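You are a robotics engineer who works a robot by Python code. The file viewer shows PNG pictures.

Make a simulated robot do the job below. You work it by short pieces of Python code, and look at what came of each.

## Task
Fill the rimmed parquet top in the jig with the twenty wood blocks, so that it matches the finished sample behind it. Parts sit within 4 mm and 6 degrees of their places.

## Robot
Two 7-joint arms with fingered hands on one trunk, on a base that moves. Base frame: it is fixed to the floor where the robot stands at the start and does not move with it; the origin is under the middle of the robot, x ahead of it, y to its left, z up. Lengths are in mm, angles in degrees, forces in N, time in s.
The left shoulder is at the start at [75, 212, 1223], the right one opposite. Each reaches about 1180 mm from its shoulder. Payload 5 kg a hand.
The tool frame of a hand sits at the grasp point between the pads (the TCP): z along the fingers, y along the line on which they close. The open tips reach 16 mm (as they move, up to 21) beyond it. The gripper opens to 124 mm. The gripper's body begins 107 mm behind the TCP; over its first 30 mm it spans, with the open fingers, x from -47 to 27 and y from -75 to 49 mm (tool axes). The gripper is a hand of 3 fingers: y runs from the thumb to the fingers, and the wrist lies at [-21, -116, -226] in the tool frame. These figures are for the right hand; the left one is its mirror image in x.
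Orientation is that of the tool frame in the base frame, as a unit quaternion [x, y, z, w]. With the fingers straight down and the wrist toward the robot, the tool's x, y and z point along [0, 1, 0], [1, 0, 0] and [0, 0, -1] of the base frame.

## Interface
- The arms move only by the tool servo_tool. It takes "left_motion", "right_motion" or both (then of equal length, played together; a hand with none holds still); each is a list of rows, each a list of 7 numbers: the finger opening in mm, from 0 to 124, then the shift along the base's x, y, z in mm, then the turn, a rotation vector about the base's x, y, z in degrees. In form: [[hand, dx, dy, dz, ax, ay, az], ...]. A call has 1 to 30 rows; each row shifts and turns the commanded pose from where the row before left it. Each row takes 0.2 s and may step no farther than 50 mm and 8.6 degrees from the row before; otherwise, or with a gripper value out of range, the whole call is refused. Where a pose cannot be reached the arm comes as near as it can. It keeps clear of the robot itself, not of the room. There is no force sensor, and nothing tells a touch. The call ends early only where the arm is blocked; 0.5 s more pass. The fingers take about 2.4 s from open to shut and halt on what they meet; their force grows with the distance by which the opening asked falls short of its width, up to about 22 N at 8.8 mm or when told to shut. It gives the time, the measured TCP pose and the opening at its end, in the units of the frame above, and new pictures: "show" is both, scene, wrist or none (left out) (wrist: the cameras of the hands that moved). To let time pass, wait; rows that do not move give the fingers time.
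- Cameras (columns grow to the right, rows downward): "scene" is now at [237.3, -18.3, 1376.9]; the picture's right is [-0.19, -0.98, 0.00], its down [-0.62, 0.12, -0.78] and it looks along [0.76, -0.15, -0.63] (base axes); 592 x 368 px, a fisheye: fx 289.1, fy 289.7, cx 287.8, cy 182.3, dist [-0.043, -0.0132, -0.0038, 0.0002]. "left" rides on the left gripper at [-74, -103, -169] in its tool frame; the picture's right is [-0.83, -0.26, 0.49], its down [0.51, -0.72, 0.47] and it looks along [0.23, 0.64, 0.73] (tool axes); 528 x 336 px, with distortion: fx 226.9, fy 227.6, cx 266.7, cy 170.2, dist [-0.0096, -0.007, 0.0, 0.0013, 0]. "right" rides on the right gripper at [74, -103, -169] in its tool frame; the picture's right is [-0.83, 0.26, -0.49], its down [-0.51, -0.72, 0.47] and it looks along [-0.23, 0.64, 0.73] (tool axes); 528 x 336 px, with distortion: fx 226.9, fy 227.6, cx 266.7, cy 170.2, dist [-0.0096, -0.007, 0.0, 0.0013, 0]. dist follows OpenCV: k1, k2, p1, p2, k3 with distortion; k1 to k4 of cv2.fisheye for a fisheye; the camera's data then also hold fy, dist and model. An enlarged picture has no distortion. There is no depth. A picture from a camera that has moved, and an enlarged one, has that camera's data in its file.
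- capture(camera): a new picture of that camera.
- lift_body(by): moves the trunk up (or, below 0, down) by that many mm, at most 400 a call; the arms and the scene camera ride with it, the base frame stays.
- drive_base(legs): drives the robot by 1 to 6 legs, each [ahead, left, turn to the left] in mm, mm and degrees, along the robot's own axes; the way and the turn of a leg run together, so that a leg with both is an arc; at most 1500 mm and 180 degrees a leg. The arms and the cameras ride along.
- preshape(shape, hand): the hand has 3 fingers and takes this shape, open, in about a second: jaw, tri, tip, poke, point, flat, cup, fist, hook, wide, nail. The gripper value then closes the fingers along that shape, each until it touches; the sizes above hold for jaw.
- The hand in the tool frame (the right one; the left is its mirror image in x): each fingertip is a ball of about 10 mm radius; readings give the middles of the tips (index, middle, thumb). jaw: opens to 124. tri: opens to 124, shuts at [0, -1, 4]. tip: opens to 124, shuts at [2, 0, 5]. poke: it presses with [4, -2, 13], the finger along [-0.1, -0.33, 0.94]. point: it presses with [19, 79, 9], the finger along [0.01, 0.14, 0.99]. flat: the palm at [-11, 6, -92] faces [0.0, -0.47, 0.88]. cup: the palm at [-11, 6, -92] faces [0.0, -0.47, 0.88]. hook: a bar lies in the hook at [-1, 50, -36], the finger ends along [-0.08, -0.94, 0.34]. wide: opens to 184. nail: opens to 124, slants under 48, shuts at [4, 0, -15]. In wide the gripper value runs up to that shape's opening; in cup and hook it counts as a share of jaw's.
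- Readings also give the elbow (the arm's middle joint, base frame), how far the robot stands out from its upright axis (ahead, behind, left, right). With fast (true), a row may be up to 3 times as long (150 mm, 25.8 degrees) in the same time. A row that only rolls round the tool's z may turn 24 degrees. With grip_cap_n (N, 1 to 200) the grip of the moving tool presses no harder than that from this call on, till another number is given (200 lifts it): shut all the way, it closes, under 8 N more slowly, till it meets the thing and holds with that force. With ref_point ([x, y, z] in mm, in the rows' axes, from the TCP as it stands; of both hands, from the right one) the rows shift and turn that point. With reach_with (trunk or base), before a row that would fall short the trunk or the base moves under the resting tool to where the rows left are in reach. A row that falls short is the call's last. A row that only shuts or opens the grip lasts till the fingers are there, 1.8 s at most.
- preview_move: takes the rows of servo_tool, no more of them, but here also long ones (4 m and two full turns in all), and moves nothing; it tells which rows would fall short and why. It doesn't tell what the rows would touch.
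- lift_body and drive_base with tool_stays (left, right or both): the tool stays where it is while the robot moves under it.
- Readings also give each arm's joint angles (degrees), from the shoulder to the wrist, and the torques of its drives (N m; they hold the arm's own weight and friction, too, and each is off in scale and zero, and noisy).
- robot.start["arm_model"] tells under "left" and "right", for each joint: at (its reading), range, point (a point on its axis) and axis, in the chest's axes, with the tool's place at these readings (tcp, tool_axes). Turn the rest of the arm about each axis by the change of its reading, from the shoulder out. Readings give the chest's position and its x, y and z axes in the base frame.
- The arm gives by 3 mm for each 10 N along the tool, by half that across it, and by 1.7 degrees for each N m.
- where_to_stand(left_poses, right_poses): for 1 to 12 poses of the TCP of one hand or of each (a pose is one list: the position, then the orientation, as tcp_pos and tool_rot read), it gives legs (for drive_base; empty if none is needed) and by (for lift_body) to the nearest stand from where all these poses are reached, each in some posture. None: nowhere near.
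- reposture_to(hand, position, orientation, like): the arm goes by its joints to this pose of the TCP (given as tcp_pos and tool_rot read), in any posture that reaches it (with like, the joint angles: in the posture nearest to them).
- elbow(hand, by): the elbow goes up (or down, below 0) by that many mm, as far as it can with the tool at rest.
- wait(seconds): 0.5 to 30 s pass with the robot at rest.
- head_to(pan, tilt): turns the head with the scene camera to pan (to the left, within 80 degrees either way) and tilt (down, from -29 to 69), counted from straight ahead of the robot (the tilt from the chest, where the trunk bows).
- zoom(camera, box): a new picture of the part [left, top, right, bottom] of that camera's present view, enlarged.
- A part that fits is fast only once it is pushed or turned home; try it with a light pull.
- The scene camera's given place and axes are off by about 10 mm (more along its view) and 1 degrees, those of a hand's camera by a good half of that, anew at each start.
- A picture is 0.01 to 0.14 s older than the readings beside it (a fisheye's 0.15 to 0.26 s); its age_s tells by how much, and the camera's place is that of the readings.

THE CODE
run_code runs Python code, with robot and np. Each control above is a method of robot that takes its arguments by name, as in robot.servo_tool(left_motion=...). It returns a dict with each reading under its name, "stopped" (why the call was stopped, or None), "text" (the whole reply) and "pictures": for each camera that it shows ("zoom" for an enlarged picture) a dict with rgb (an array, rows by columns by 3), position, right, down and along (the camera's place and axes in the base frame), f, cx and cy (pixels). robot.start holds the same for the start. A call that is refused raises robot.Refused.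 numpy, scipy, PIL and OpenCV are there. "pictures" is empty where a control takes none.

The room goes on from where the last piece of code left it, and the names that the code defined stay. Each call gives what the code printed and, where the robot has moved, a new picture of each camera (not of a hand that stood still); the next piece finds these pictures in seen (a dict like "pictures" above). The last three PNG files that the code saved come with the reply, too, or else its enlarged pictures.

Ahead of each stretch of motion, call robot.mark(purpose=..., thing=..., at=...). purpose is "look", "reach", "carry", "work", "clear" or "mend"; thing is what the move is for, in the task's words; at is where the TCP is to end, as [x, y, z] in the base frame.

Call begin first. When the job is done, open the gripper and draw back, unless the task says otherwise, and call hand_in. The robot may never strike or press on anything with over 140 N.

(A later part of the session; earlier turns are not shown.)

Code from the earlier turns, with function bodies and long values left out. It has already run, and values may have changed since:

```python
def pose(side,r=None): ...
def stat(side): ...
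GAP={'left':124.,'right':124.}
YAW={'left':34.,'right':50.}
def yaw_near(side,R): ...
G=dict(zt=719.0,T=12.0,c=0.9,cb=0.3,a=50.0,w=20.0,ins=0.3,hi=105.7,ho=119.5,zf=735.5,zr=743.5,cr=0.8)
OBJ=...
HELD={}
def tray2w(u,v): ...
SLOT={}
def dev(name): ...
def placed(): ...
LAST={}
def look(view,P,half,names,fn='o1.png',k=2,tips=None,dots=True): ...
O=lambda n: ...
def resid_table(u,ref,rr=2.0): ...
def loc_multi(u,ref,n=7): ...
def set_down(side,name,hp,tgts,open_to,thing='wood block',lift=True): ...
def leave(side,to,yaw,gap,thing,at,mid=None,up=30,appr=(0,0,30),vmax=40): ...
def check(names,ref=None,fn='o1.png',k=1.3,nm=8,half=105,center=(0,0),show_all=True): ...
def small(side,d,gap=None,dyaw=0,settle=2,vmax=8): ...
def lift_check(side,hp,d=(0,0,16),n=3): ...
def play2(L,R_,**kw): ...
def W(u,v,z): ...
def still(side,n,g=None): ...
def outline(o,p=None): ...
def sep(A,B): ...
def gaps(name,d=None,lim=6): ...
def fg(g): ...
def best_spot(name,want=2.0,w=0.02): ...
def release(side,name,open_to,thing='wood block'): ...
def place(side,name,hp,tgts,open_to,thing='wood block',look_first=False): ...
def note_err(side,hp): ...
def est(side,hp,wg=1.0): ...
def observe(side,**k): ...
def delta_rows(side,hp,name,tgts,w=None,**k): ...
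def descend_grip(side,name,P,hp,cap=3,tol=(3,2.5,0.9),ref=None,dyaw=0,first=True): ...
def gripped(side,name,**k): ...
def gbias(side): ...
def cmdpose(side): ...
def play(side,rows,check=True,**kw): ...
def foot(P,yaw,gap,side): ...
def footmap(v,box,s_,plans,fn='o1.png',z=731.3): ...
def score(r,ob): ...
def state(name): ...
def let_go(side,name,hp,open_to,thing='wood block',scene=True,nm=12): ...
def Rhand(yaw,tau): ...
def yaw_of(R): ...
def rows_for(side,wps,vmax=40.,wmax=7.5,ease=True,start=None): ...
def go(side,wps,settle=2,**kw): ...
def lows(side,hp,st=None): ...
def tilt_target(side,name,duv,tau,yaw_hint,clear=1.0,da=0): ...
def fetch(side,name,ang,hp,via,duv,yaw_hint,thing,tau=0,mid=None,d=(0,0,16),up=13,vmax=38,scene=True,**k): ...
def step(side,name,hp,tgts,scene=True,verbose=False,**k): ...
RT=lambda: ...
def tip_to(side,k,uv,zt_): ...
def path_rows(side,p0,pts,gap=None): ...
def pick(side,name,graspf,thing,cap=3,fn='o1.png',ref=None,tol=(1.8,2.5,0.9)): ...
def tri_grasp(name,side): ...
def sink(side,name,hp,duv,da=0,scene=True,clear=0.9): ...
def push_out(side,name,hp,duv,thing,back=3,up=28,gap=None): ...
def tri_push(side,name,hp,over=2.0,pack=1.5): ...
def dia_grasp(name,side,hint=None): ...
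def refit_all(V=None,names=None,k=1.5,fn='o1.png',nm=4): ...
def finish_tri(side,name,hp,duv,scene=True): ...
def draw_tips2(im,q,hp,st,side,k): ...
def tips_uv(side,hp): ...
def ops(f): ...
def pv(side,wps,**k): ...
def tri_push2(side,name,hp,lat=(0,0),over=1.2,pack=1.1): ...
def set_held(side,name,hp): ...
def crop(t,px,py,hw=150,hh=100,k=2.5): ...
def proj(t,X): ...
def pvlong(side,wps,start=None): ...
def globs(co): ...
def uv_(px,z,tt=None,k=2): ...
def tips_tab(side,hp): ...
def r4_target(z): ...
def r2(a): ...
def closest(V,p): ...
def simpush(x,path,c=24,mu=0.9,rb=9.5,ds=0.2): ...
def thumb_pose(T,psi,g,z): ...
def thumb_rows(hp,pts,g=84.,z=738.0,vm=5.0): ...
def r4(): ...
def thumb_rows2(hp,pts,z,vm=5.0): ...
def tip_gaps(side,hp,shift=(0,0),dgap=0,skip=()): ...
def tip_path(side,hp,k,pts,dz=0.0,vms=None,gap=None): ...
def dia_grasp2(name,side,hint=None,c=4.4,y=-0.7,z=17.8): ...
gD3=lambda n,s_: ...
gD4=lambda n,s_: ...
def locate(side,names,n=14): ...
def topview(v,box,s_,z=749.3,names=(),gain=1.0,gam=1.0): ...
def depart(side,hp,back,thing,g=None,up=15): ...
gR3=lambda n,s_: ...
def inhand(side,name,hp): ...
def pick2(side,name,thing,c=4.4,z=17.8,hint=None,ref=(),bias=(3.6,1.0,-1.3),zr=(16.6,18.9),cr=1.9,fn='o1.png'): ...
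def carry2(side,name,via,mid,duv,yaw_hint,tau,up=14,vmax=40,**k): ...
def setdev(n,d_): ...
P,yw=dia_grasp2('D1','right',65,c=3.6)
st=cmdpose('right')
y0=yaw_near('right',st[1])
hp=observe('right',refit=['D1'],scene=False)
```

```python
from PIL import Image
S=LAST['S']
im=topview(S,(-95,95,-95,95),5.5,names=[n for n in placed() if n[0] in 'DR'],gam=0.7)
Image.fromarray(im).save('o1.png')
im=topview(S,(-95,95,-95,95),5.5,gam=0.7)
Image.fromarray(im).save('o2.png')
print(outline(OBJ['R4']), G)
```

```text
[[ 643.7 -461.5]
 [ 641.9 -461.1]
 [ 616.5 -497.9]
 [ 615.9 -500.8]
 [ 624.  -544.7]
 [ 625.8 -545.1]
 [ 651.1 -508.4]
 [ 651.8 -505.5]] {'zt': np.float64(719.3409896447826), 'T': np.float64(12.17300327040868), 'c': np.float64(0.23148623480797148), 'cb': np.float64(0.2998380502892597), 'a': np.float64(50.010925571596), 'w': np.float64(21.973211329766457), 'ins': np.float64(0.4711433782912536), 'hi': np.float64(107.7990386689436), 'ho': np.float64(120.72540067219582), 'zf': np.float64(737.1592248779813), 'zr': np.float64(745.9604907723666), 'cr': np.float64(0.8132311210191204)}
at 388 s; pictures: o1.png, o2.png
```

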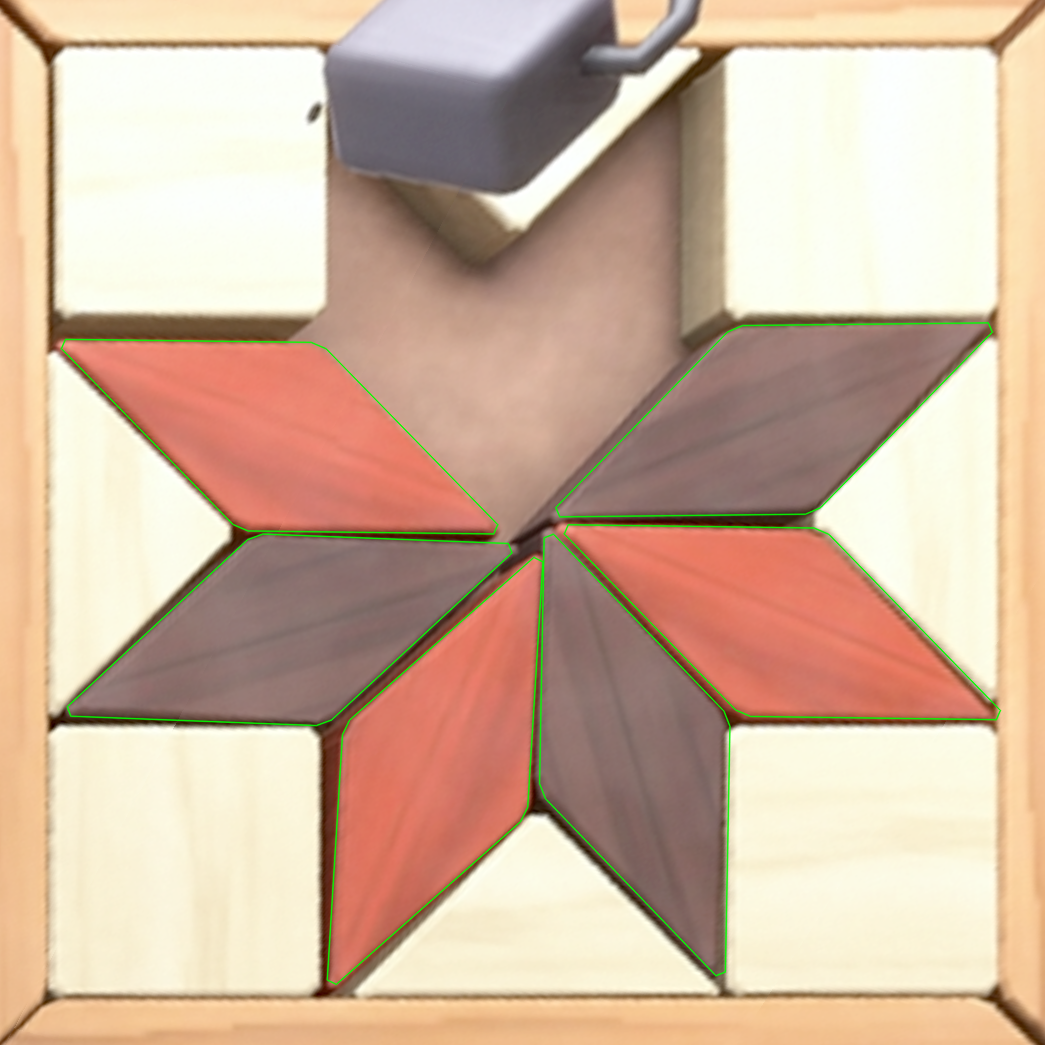

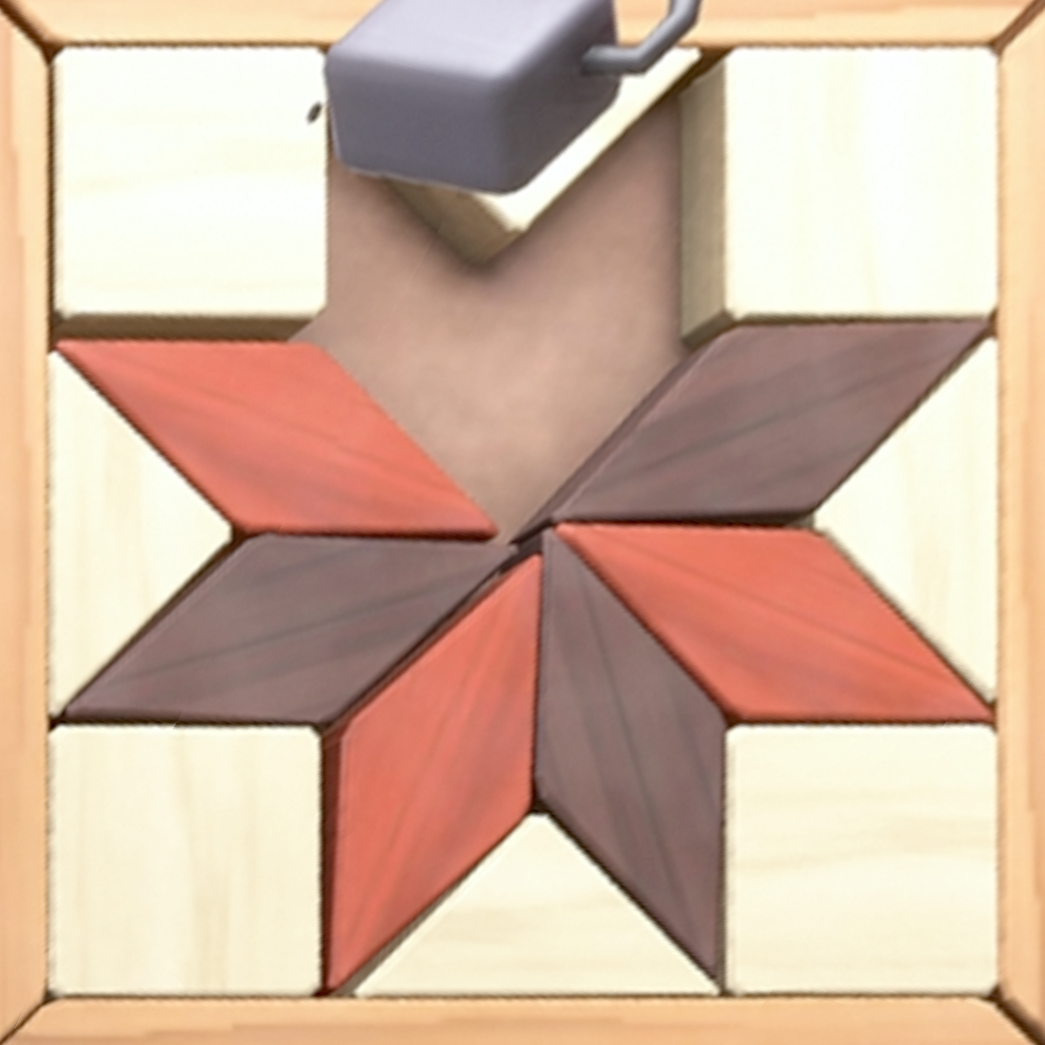

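```python
setdev('R4',np.array([-0.6,-2.8,-0.8])); setdev('D3',np.array([0.6,-2.1,-1.1])); setdev('D4',np.array([0.9,-2.7,0.6])); setdev('D2',np.array([-1.6,-0.2,-1.8]))
hp=pick2('right','D1','dark diamond block',c=3.6,hint=65,z=17.8,bias=(3,1,-1),zr=(16.6,18.9))
```

```text
located 43 ex [ 0.   0.   0.  -0.1  0.5 -0.1] [ 690.4 -237.6  767.8] yaw 65.8
   moved [  0.1  -1.3 -31. ] asked [  0.2  -2.  -30.2] off cmd [ 2.4  0.7 -0.6]
 located 40 ex [-0.   0.   0.  -0.2 -0.6 -0.3] [ 690.4 -240.3  736.6] yaw 64.5
 in hand [ 3.7  0.8 17.2] z 17.4 da -0.1
right p [ 690.8 -239.8  737.2] yaw 64.46 z [0.0, 0.002, -1.0] gap 30.6 jaw tips [[9.2, 23.8, 5.0], [-14.7, 23.4, 4.5], [0.7, -28.2, 3.5]] q [118.1, 55.2, -123.9, 112.4, 80.0, -21.9, -6.6] elb [450.6, -665.0, 1200.9] t 390.9
   D1 score 26.9/32 [686.93, -239.31, -3.18] sd [0.17, 0.1, 0.25]
   D1 score 11.4/21 [689.64, -234.79, -2.24] sd [0.21, 0.16, 0.35]
 view 299 [] 0 ex [0.0, 0.0, 0.0] hand [ 690.8 -239.8  737.2] in hand [ 3.7 -1.3 17.9] angle -67.6
at 391 s; pictures: scene, right, o1.png
```

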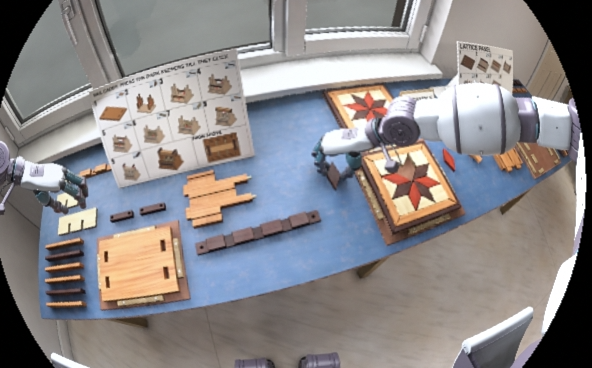

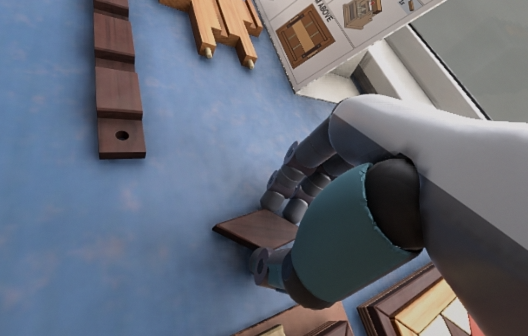

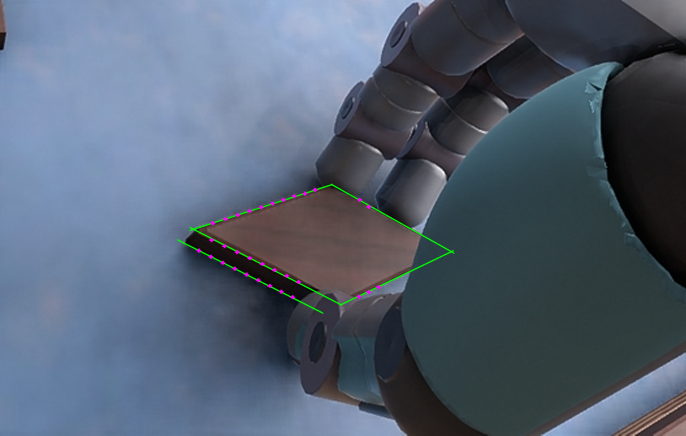

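```python
SLOT['D1']=22.5
for d_ in [(0,0),(-1,0),(-1,-1),(-2,-2),(-2,-1),(-2,-3),(-3,-2),(-1.5,-1.5),(-1.5,-0.5),(-3,-3),(1,1),(0,1),(0,1.5),(1,2),(0.5,2)]:
    print(d_,fg(gaps('D1',np.array([*d_,0.]))))
P,yw,h=tilt_target('right','D1',(-2,-1.5),-12,101); print(P,yw,h)
print(HELD['right'])
```

```text
(0, 0) {'S1': 4.4, 'T3': 1.3, 'R1': 3.4, 'Q3': 1.1}
(-1, 0) {'S1': 5.4, 'T3': 2.0, 'R1': 2.7, 'D2': 5.1, 'Q3': 1.1}
(-1, -1) {'S1': 5.4, 'T3': 1.3, 'R1': 3.4, 'D2': 5.2, 'D3': 5.8, 'D4': 5.2, 'Q3': 2.1}
(-2, -2) {'T3': 1.3, 'R1': 3.4, 'D2': 4.8, 'D3': 4.5, 'D4': 4.2, 'Q3': 3.1, 'R4': 5.4}
(-2, -1) {'T3': 2.0, 'R1': 2.7, 'D2': 4.2, 'D3': 4.9, 'D4': 5.2, 'Q3': 2.1}
(-2, -3) {'T3': 0.6, 'R1': 4.1, 'D2': 5.5, 'D3': 4.1, 'D4': 3.2, 'Q3': 4.1, 'R4': 4.5}
(-3, -2) {'T3': 2.0, 'R1': 2.7, 'D2': 4.1, 'D3': 3.6, 'D4': 4.2, 'Q3': 3.1, 'R4': 5.0}
(-1.5, -1.5) {'S1': 5.9, 'T3': 1.3, 'R1': 3.4, 'D2': 4.8, 'D3': 5.2, 'D4': 4.7, 'Q3': 2.6}
(-1.5, -0.5) {'S1': 5.9, 'T3': 2.0, 'R1': 2.7, 'D2': 4.7, 'D3': 5.5, 'D4': 5.7, 'Q3': 1.6}
(-3, -3) {'T3': 1.3, 'R1': 3.4, 'D2': 4.8, 'D3': 3.2, 'D4': 3.2, 'Q3': 4.1, 'R4': 4.1}
(1, 1) {'S1': 3.4, 'T3': 1.3, 'R1': 3.4, 'Q3': 0.1}
(0, 1) {'S1': 4.4, 'T3': 2.0, 'R1': 2.7, 'Q3': 0.1}
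(0, 1.5) {'S1': 4.4, 'T3': 2.3, 'R1': 2.3, 'Q3': -0.4}
(1, 2) {'S1': 3.4, 'T3': 2.0, 'R1': 2.7, 'Q3': -0.9}
(0.5, 2) {'S1': 3.9, 'T3': 2.3, 'R1': 2.3, 'Q3': -0.9}
[ 683.3 -431.4  761.7] 101.26423234579572 6.8059776444325735
('D1', array([ 3.7, -1.3, 17.9]), array([[-0.9,  0.4,  0. ],
       [ 0.4,  0.9,  0. ],
       [ 0. ,  0. , -1. ]]))
at 391 s; pictures: none, as the robot has not moved
```

```python
NB=['T3','R1','Q3','Q1','D4','R4']
hp=fetch('right','D1',22.5,hp,[(0,0,26,0),(0,-40,50,6)],(-2.7,-1.3),101,'dark diamond block',tau=-12,up=14,nb=['T3','R1','Q3'])
print(state('D1').round(2), fg(gaps('D1')), tip_gaps('right',hp,skip=('D1',)))
```

```text
to [ 682.6 -431.3  761.7] 101.3 h 6.8
   moved [-1.9 -1.9 15.4] asked [ 0.  0. 16.] off cmd [ 0.7 -1.4 -0.9]
 gap 30.6 -> 30.6
   moved [  -8.  -189.2   23.4] asked [  -8.3 -191.7   22.7] off cmd [ 1.   1.1 -0.3]
right p [ 680.9 -430.9  776. ] yaw 100.97 z [-0.042, 0.204, -0.978] gap 30.5 jaw tips [[9.2, 23.8, 5.0], [-14.7, 23.4, 4.5], [0.0, -26.6, 3.5]] q [107.0, 68.0, -105.6, 91.3, 139.7, -62.9, -102.0] elb [358.2, -720.9, 1172.4] t 394.7
T3 not seen
 view 300 right ex [-0.0, -0.0, 0.0, 0.6, -0.8, -0.1] ref 26/29 {'D1': '30/32', 'R1': '23/24'}
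 view 301 scene ex [0.0, -0.0, 0.0, 0.4, -1.4, -0.8] ref 96/104 {'D1': '24/28', 'R1': '31/39', 'Q3': '38/41'}
 hand [ 681.6 -431.7  775.9] yaw 100.97 tilt [-0.041, 0.203] true-cmd [ 1.7  0.2 -0.4]
  nb {'T3': [1.6, 1.0, -0.6], 'R1': [-2.0, 1.4, -0.5], 'Q3': [1.6, -0.5, -0.0]}
  D1 [676.6, -430.1, 34.4, 758.5, 11.7, -4.4] sd [0.27, 0.24, 0.28, 0.23, 0.74, 0.49] dev [-4.65, -1.24, 0.79] over floor 21.4
  in hand [ 4.5 -1.  17.5] {'T3': 3.6, 'R1': 0.9, 'R3': 5.2, 'D2': 3.1, 'D3': 2.3, 'D4': 4.3, 'Q3': 1.1, 'R4': 4.5}
 lows [15.9 27.3]
[-4.7 -1.2  0.8 21.4] {'T3': 3.6, 'R1': 0.9, 'R3': 5.2, 'D2': 3.1, 'D3': 2.3, 'D4': 4.3, 'Q3': 1.1, 'R4': 4.5} [{'R1': np.float64(-9.3), 'Q3': np.float64(-6.0)}, {'Q3': np.float64(-7.7)}, {}]
at 395 s; pictures: scene, right, 2661_zoom.png, 2662_zoom.png, 2663_zoom.png
```

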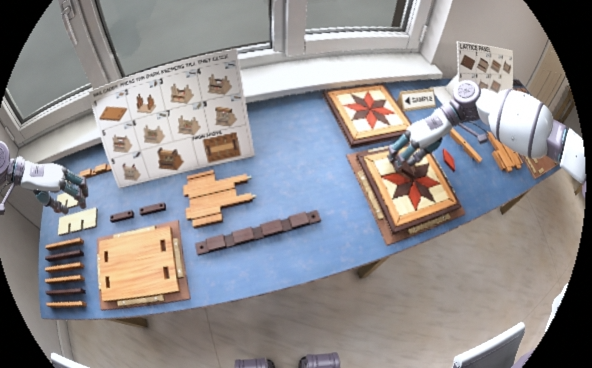

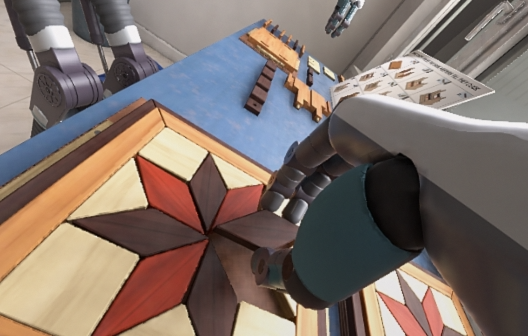

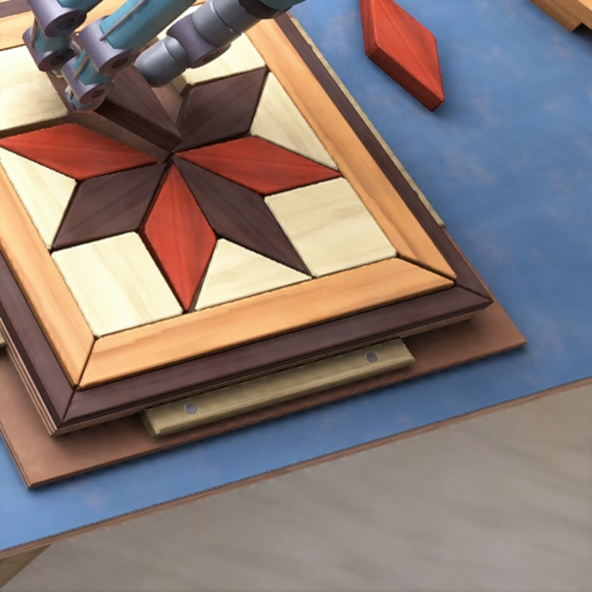

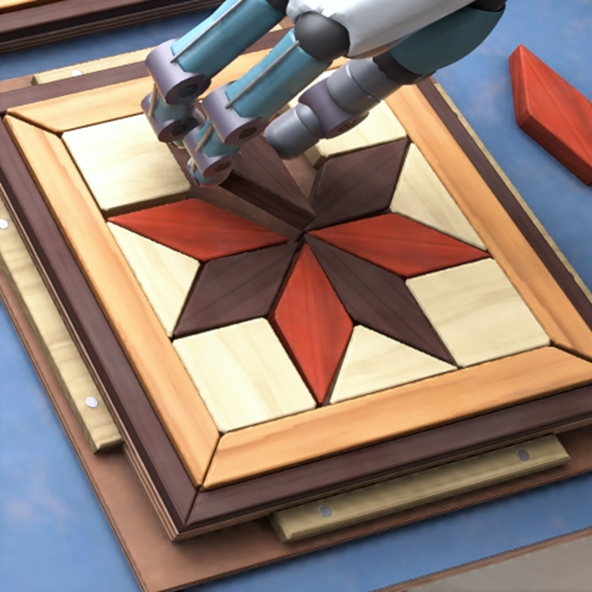

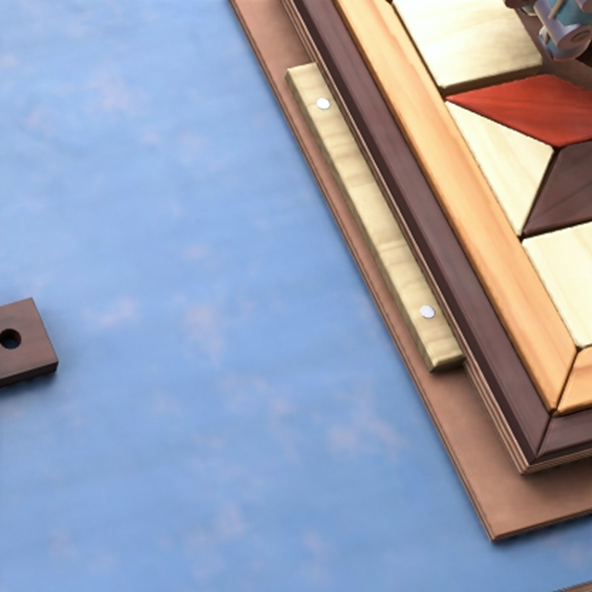

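```python
hp=step('right','D1',hp,[(-2.8,-1.8,0.2,17),(-2.8,-1.8,0.2,14.5)],nb=['R1','Q3'])
print(fg(gaps('D1')), tip_gaps('right',hp,skip=('D1',)))
```

```text
moved [ 2.3 -0.2 -5.2] asked [ 1.9 -0.2 -6.9] off cmd [1.4 1.1 1.4]
  in hand [ 4.3 -0.7 16.9] {'T3': 2.3, 'R1': 1.8, 'D2': 2.9, 'D3': 3.6, 'D4': 5.3, 'Q3': 1.6, 'R4': 6.0}
 -> [-3.25, -1.02, -0.91, 15.29] tilt [11.4, -4.6] TCPz 769.1 lows [ 9.2 20.5] true-cmd [ 1.1  0.5 -0.3]
{'T3': 2.3, 'R1': 1.8, 'D2': 2.9, 'D3': 3.6, 'D4': 5.3, 'Q3': 1.6, 'R4': 6.0} [{'R1': np.float64(-7.8), 'Q3': np.float64(-7.5)}, {'Q3': np.float64(-8.0)}, {'T3': np.float64(4.6)}]
at 396 s; pictures: scene, right, 2675_zoom.png, 2676_zoom.png, 2677_zoom.png
```

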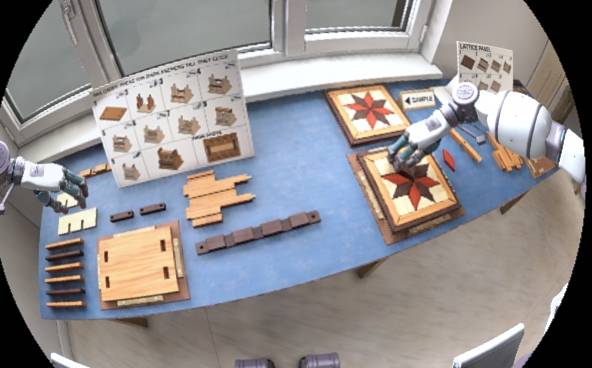

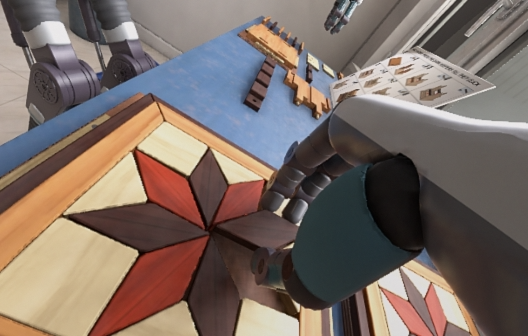

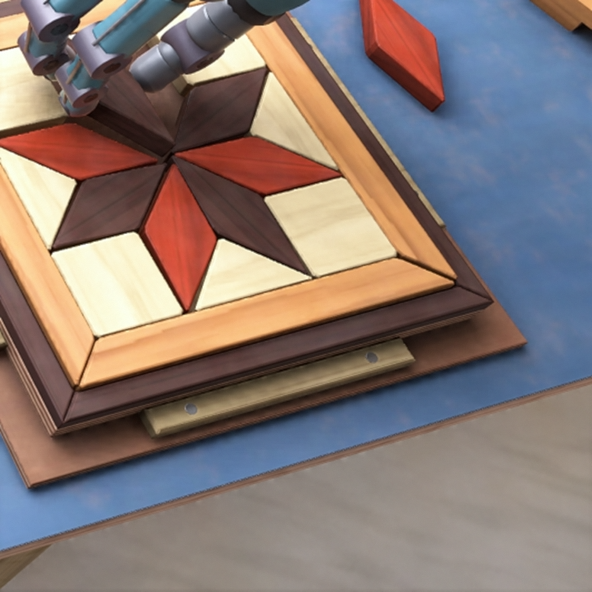

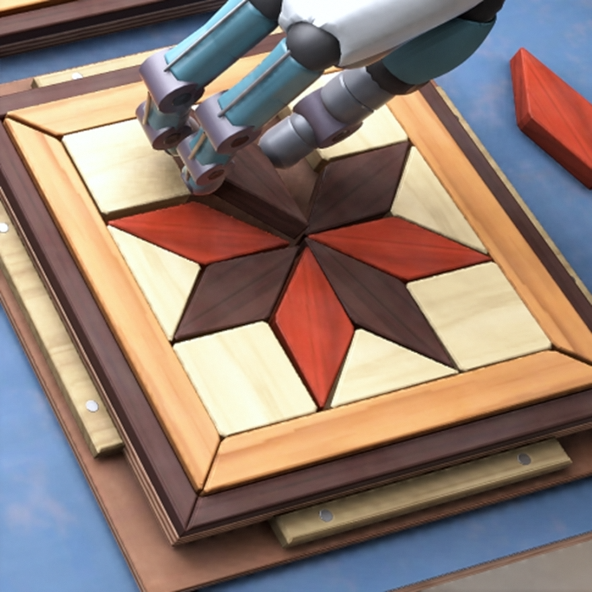

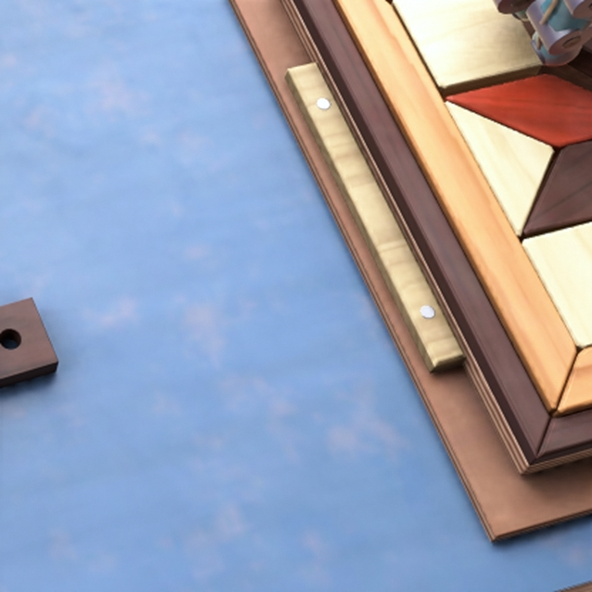

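```python
hp=step('right','D1',hp,[(-3.1,-1.3,-0.3,8.0)],nb=['R1','Q3'])
print(fg(gaps('D1')), tip_gaps('right',hp,skip=('D1',)))
```

```text
moved [-1.  -0.2 -7.6] asked [ 0.2 -0.2 -7.3] off cmd [0.2 1.1 1.1]
  in hand [ 2.5 -1.5 17.5] {'S1': 5.8, 'T3': 0.8, 'R1': 3.8, 'D2': 5.6, 'D3': 5.2, 'D4': 3.9, 'Q3': 1.9, 'R4': 5.5}
 -> [-1.37, -1.49, 0.37, 8.02] tilt [10.1, -4.9] TCPz 762.7 lows [ 2.8 14. ] true-cmd [0.9 0.9 0.6]
{'S1': 5.8, 'T3': 0.8, 'R1': 3.8, 'D2': 5.6, 'D3': 5.2, 'D4': 3.9, 'Q3': 1.9, 'R4': 5.5} [{'R1': np.float64(-7.9), 'Q3': np.float64(-7.4)}, {'Q3': np.float64(-7.7)}, {'T3': np.float64(4.2)}]
at 397 s; pictures: scene, right, 2689_zoom.png, 2690_zoom.png, 2691_zoom.png
```

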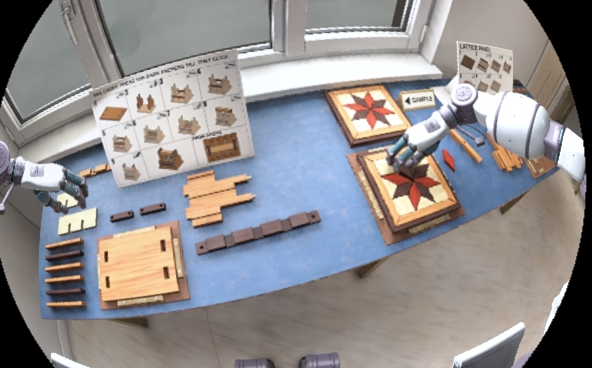

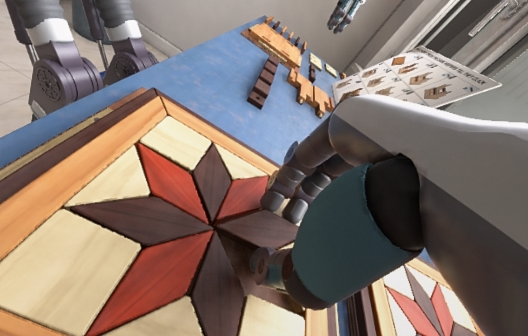

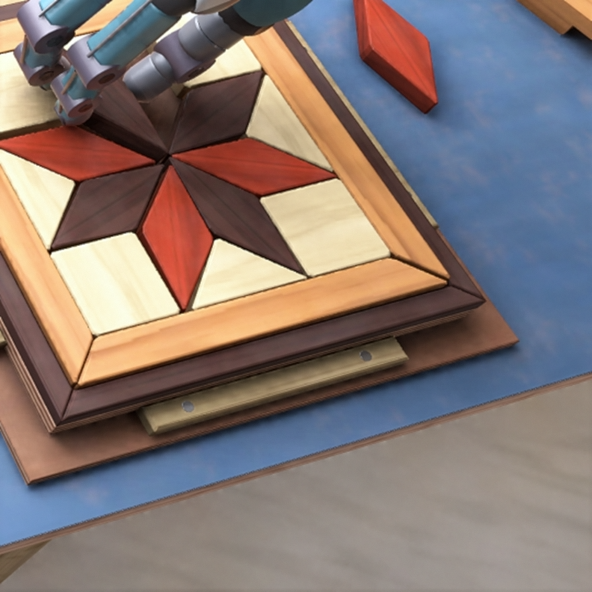

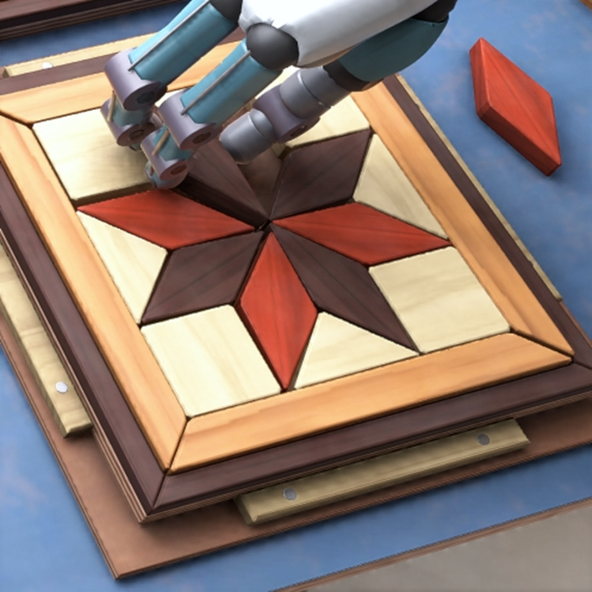

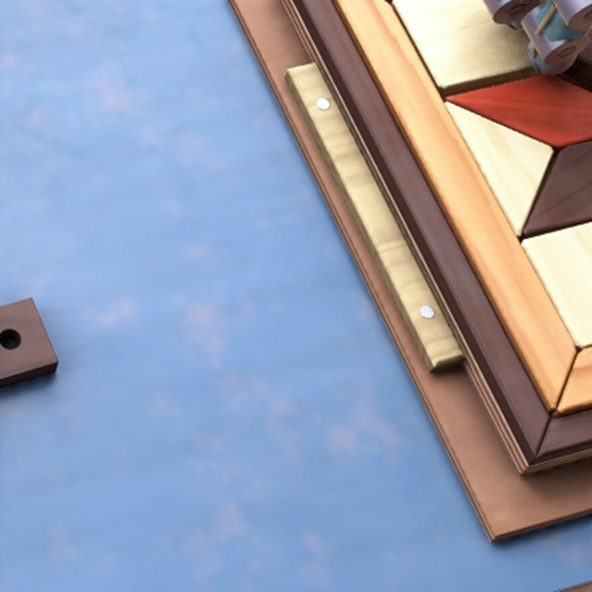

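```python
hp=let_go('right','D1',hp,41,'dark diamond block')
print(tips_uv('right',hp).round(1), tip_gaps('right',hp))
print([ (v['id'],v.get('cam')) for v in LAST['V']], LAST['V'][0].keys())
ims=[topview(v,(-15,95,-55,55),5,names=['D1'],gam=0.7) for v in LAST['V']]
Image.fromarray(np.hstack(ims)).save('o1.png')
```

```text
T3 not seen
 landed [-0.68, -0.95, 1.43] shift in tool [-0.7, 0.5] turn 1.1 (in-hand y was -1.5) {'S1': 5.3, 'T3': 0.7, 'R1': 3.6, 'D3': 5.7, 'D4': 4.5, 'Q3': 0.8} n 52
[[ 35.4  44.8  26.9]
 [ 59.4  44.1  26.3]
 [ 43.7 -17.3  15. ]] [{'R1': np.float64(-7.3), 'D1': np.float64(1.0), 'Q3': np.float64(-8.1)}, {'D1': np.float64(-0.3), 'Q3': np.float64(-1.6)}, {}]
[(306, 'right'), (307, 'scene')] dict_keys(['cam', 'base', 'tiles', 'st', 'id', 'e0', 'ex'])
at 398 s; pictures: scene, right, o1.png
```

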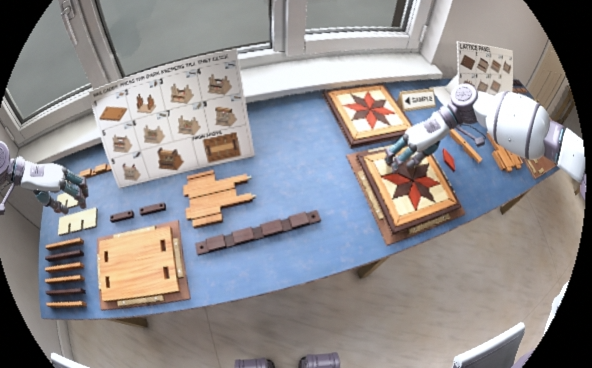

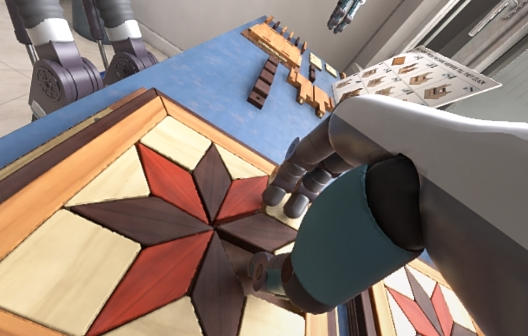

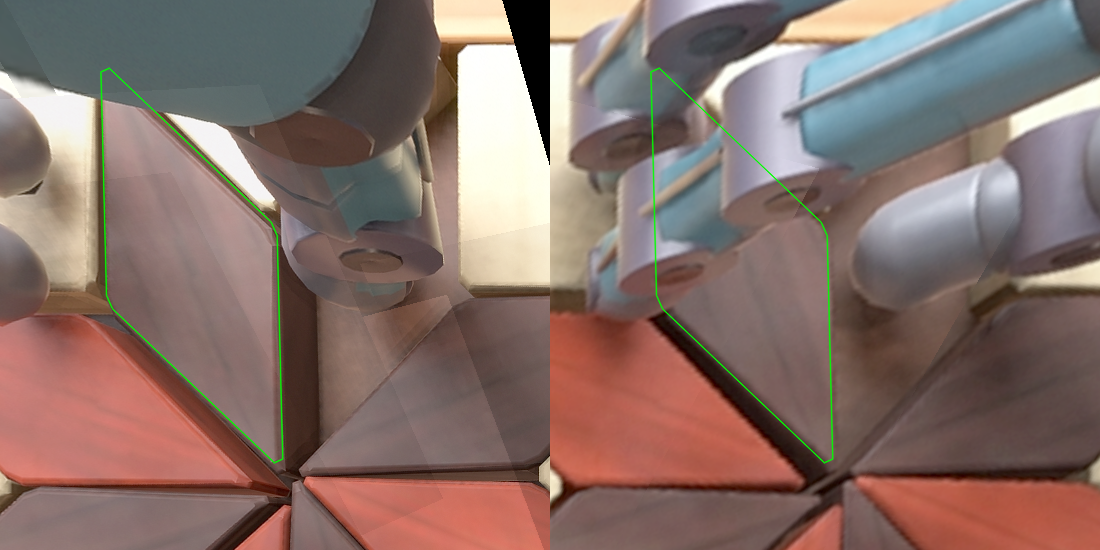

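```python
rows=tip_path('right',hp,2,[(42.8,-12.0),(42.6,-7.6)],dz=-2.3,vms=[5.5,2.5])
tot=np.array(rows)[:,1:4].sum(0)
robot.mark(purpose='work',thing='dark diamond block',at=(hp[0]+tot).tolist())
play('right',rows+still('right',2)); stat('right')
setdev('D1',np.array([-0.7,1.0,0.3])); setdev('Q3',np.array([1.7,1.0,0]))
hp=observe('right',refit=['D1'],nb=['Q3','R1'])
print(dev('D1').round(2),fg(gaps('D1')),tips_uv('right',hp).round(1))
ims=[topview(v,(-15,95,-55,55),5,names=['D1'],gam=0.7) for v in LAST['V']]
Image.fromarray(np.hstack(ims)).save('o1.png')
```

```text
moved [-0.2  8.4 -1.7] asked [-2.9  9.3 -2.3] off cmd [3.  0.1 1.7]
right p [ 682.1 -423.   761.5] yaw 100.98 z [-0.041, 0.196, -0.98] gap 41.2 jaw tips [[8.5, 31.0, 4.9], [-14.7, 30.6, 4.5], [0.1, -32.2, 3.9]] q [106.6, 66.7, -106.9, 90.9, 140.0, -61.1, -102.6] elb [368.9, -715.9, 1168.8] t 399.3
 view 308 right ex [-0.0, 0.0, -0.1, -0.3, -1.0, 0.4] ref 26/29 {'D1': '20/31', 'Q3': '4/4', 'R1': '22/26'}
 view 309 scene ex [0.0, -0.0, -0.0, 0.3, -1.5, -0.8] ref 93/101 {'D1': '3/8', 'Q3': '23/24', 'R1': '26/27'}
 hand [ 681.8 -424.2  761.7] yaw 100.93 tilt [-0.041, 0.195] true-cmd [ 2.7 -1.1  2. ]
  nb {'Q3': [1.6, 0.7, 0.2], 'R1': [-2.1, 2.0, 0.1]}
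  D1 [680.4, -425.0, 33.1] sd [0.22, 0.33, 0.3] dev [-0.08, 3.43, -0.54] 
[-0.1  3.4 -0.5] {'S1': 4.2, 'T3': 3.3, 'R1': 1.0, 'Q3': -1.9} [[35.8 53.  26. ]
 [59.  52.5 26.2]
 [43.9 -9.1 14.3]]
at 399 s; pictures: scene, right, o1.png
```

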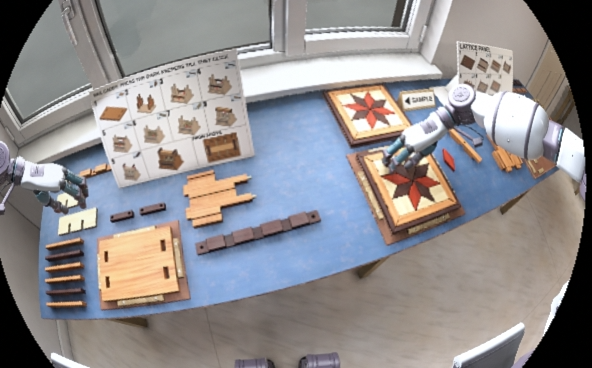

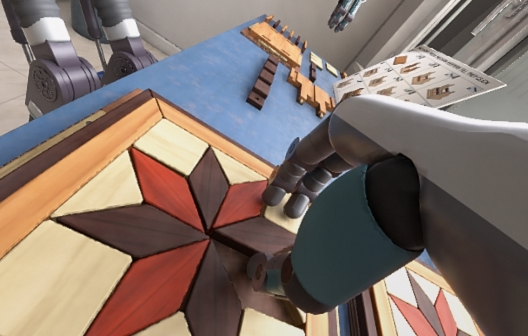

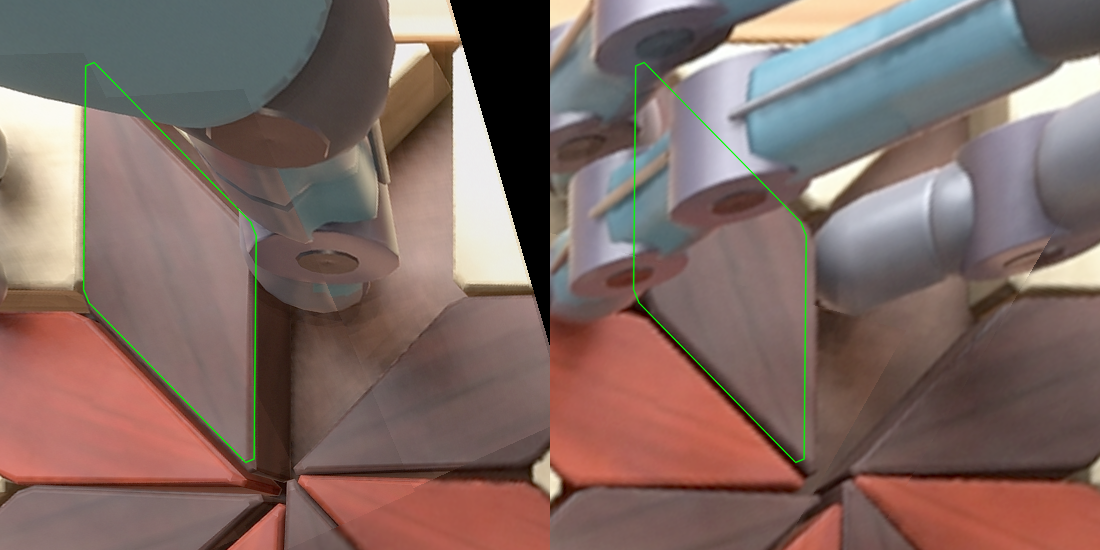

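```python
setdev('D1',np.array([-0.4,1.4,0.0]))
depart('right',hp,(-0.5,-3.0),'dark diamond block')
P,yw=dia_grasp2('R2','right',72,c=3.6,z=18.5)
robot.mark(purpose='reach',thing='red diamond block',at=P.tolist())
st=cmdpose('right'); y0=yaw_near('right',st[1]); print(y0,yw,P)
go('right',[(st[0]+[3,-16,14],y0-2,44,-10),(P+[-5,28,56],yw+3,44,0),(P+[0,0,30],yw,44,0)],start=st,vmax=42)
stat('right')
hp=observe('right',refit=['R2'],scene=False)
print(OBJ['R2']['p'], inhand('right','R2',hp))
```

```text
moved [-1.2 -2.8 15.3] asked [ 0.1 -3.  18. ] off cmd [ 1.7  0.3 -1. ]
100.95458555173053 72.08732509885175 [ 724.6 -631.8  737.8]
   moved [  42.7 -204.6   -8.1] asked [  42.9 -206.3   -9.6] off cmd [1.5 2.1 0.6]
right p [ 723.6 -630.4  768.7] yaw 72.06 z [-0.005, 0.005, -1.0] gap 42.4 jaw tips [[8.5, 31.0, 4.9], [-15.1, 31.1, 4.5], [-0.7, -32.6, 4.3]] q [109.0, 74.6, -106.9, 78.9, 134.8, -56.7, -89.4] elb [314.7, -742.6, 1184.9] t 402.4
 view 310 right ex [0.0, 0.1, -0.0, -0.1, 0.0, -0.3] ref 90/97 {'R2': '38/44'}
 hand [ 723.4 -630.3  768.3] yaw 72.02 tilt [-0.006, 0.006] true-cmd [1.3 2.1 0.2]
  nb {}
  R2 [720.7, -631.3, 4.7] sd [0.28, 0.2, 0.15]  
[ 720.7 -631.3    4.7    0.     0.     0. ] (array([ 1.9, -2. , 49. ]), np.float64(0.16840556653697547))
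at 402 s; pictures: scene, right, 2737_zoom.png, 2738_zoom.png, 2739_zoom.png
```

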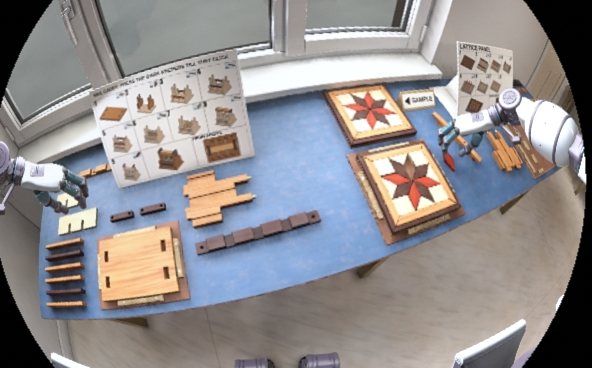

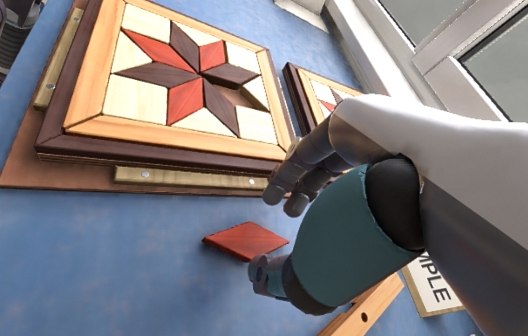

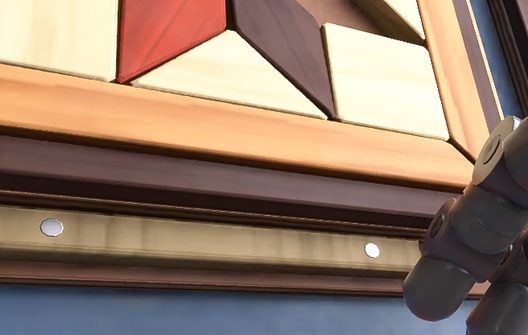

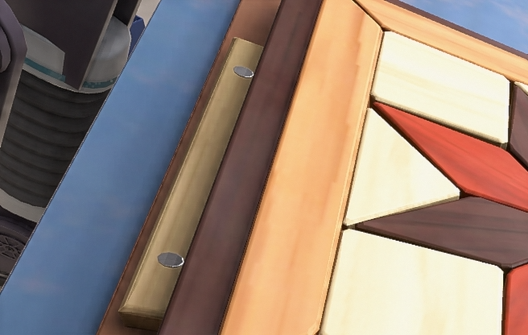

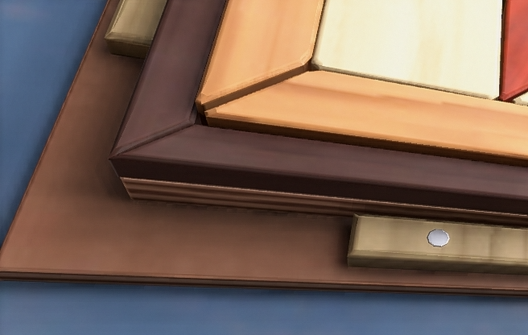

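```python
keep={n:dev(n).copy() for n in ['R4','D3','D2','D4','R3','D1']}
refit_all(fn=None,names=['S1','S2','S3','S4','T1','T2','T3','T4','Q1','Q2','Q3','Q4','R1','D1','D4'])
S=LAST['S']
look(S,[*tray2w(43,-18),749],60,[], 'o2.png',k=1.5,dots=False)
S=LAST['S']
im=topview(S,(-15,95,-60,50),9,names=['D1','D4','T3','Q1'],gam=0.7)
Image.fromarray(im).save('o1.png')
Image.fromarray(topview(S,(-15,95,-60,50),9,gam=0.7)).save('o3.png')
print(keep)
```

```text
tray moved [-0.04, 0.84] -0.02 deg score 168/175
{'S1': [1.0, 0.2, -0.0], 'S2': [-0.8, 1.2, 0.2], 'S3': [0.2, -0.9, -0.1], 'S4': [-0.5, 1.3, 0.0], 'T1': [1.1, -1.2, -0.1], 'T2': [-1.7, 1.5, 0.2], 'T3': [1.4, 1.1, -0.1], 'T4': [-1.0, -2.5, 0.2], 'Q1': [1.5, -1.5, -0.1], 'Q2': [-0.9, -1.2, -0.0], 'Q3': [1.5, 1.4, -0.2], 'Q4': [-1.2, 1.3, -0.2], 'R1': [-2.1, 1.8, -0.7], 'D1': [-2.0, 1.5, -0.1], 'D4': [1.1, -3.1, 0.9]}
{'R4': array([-0.7, -2.6, -1.2]), 'D3': array([ 0.8, -1.3, -2.1]), 'D2': array([-2. ,  0.4, -2.4]), 'D4': array([ 0.9, -2.8,  0.8]), 'R3': array([-2.5, -1.2, -3.5]), 'D1': array([-0.4,  1.4, -0. ])}
at 402 s; pictures: o2.png, o1.png, o3.png
```

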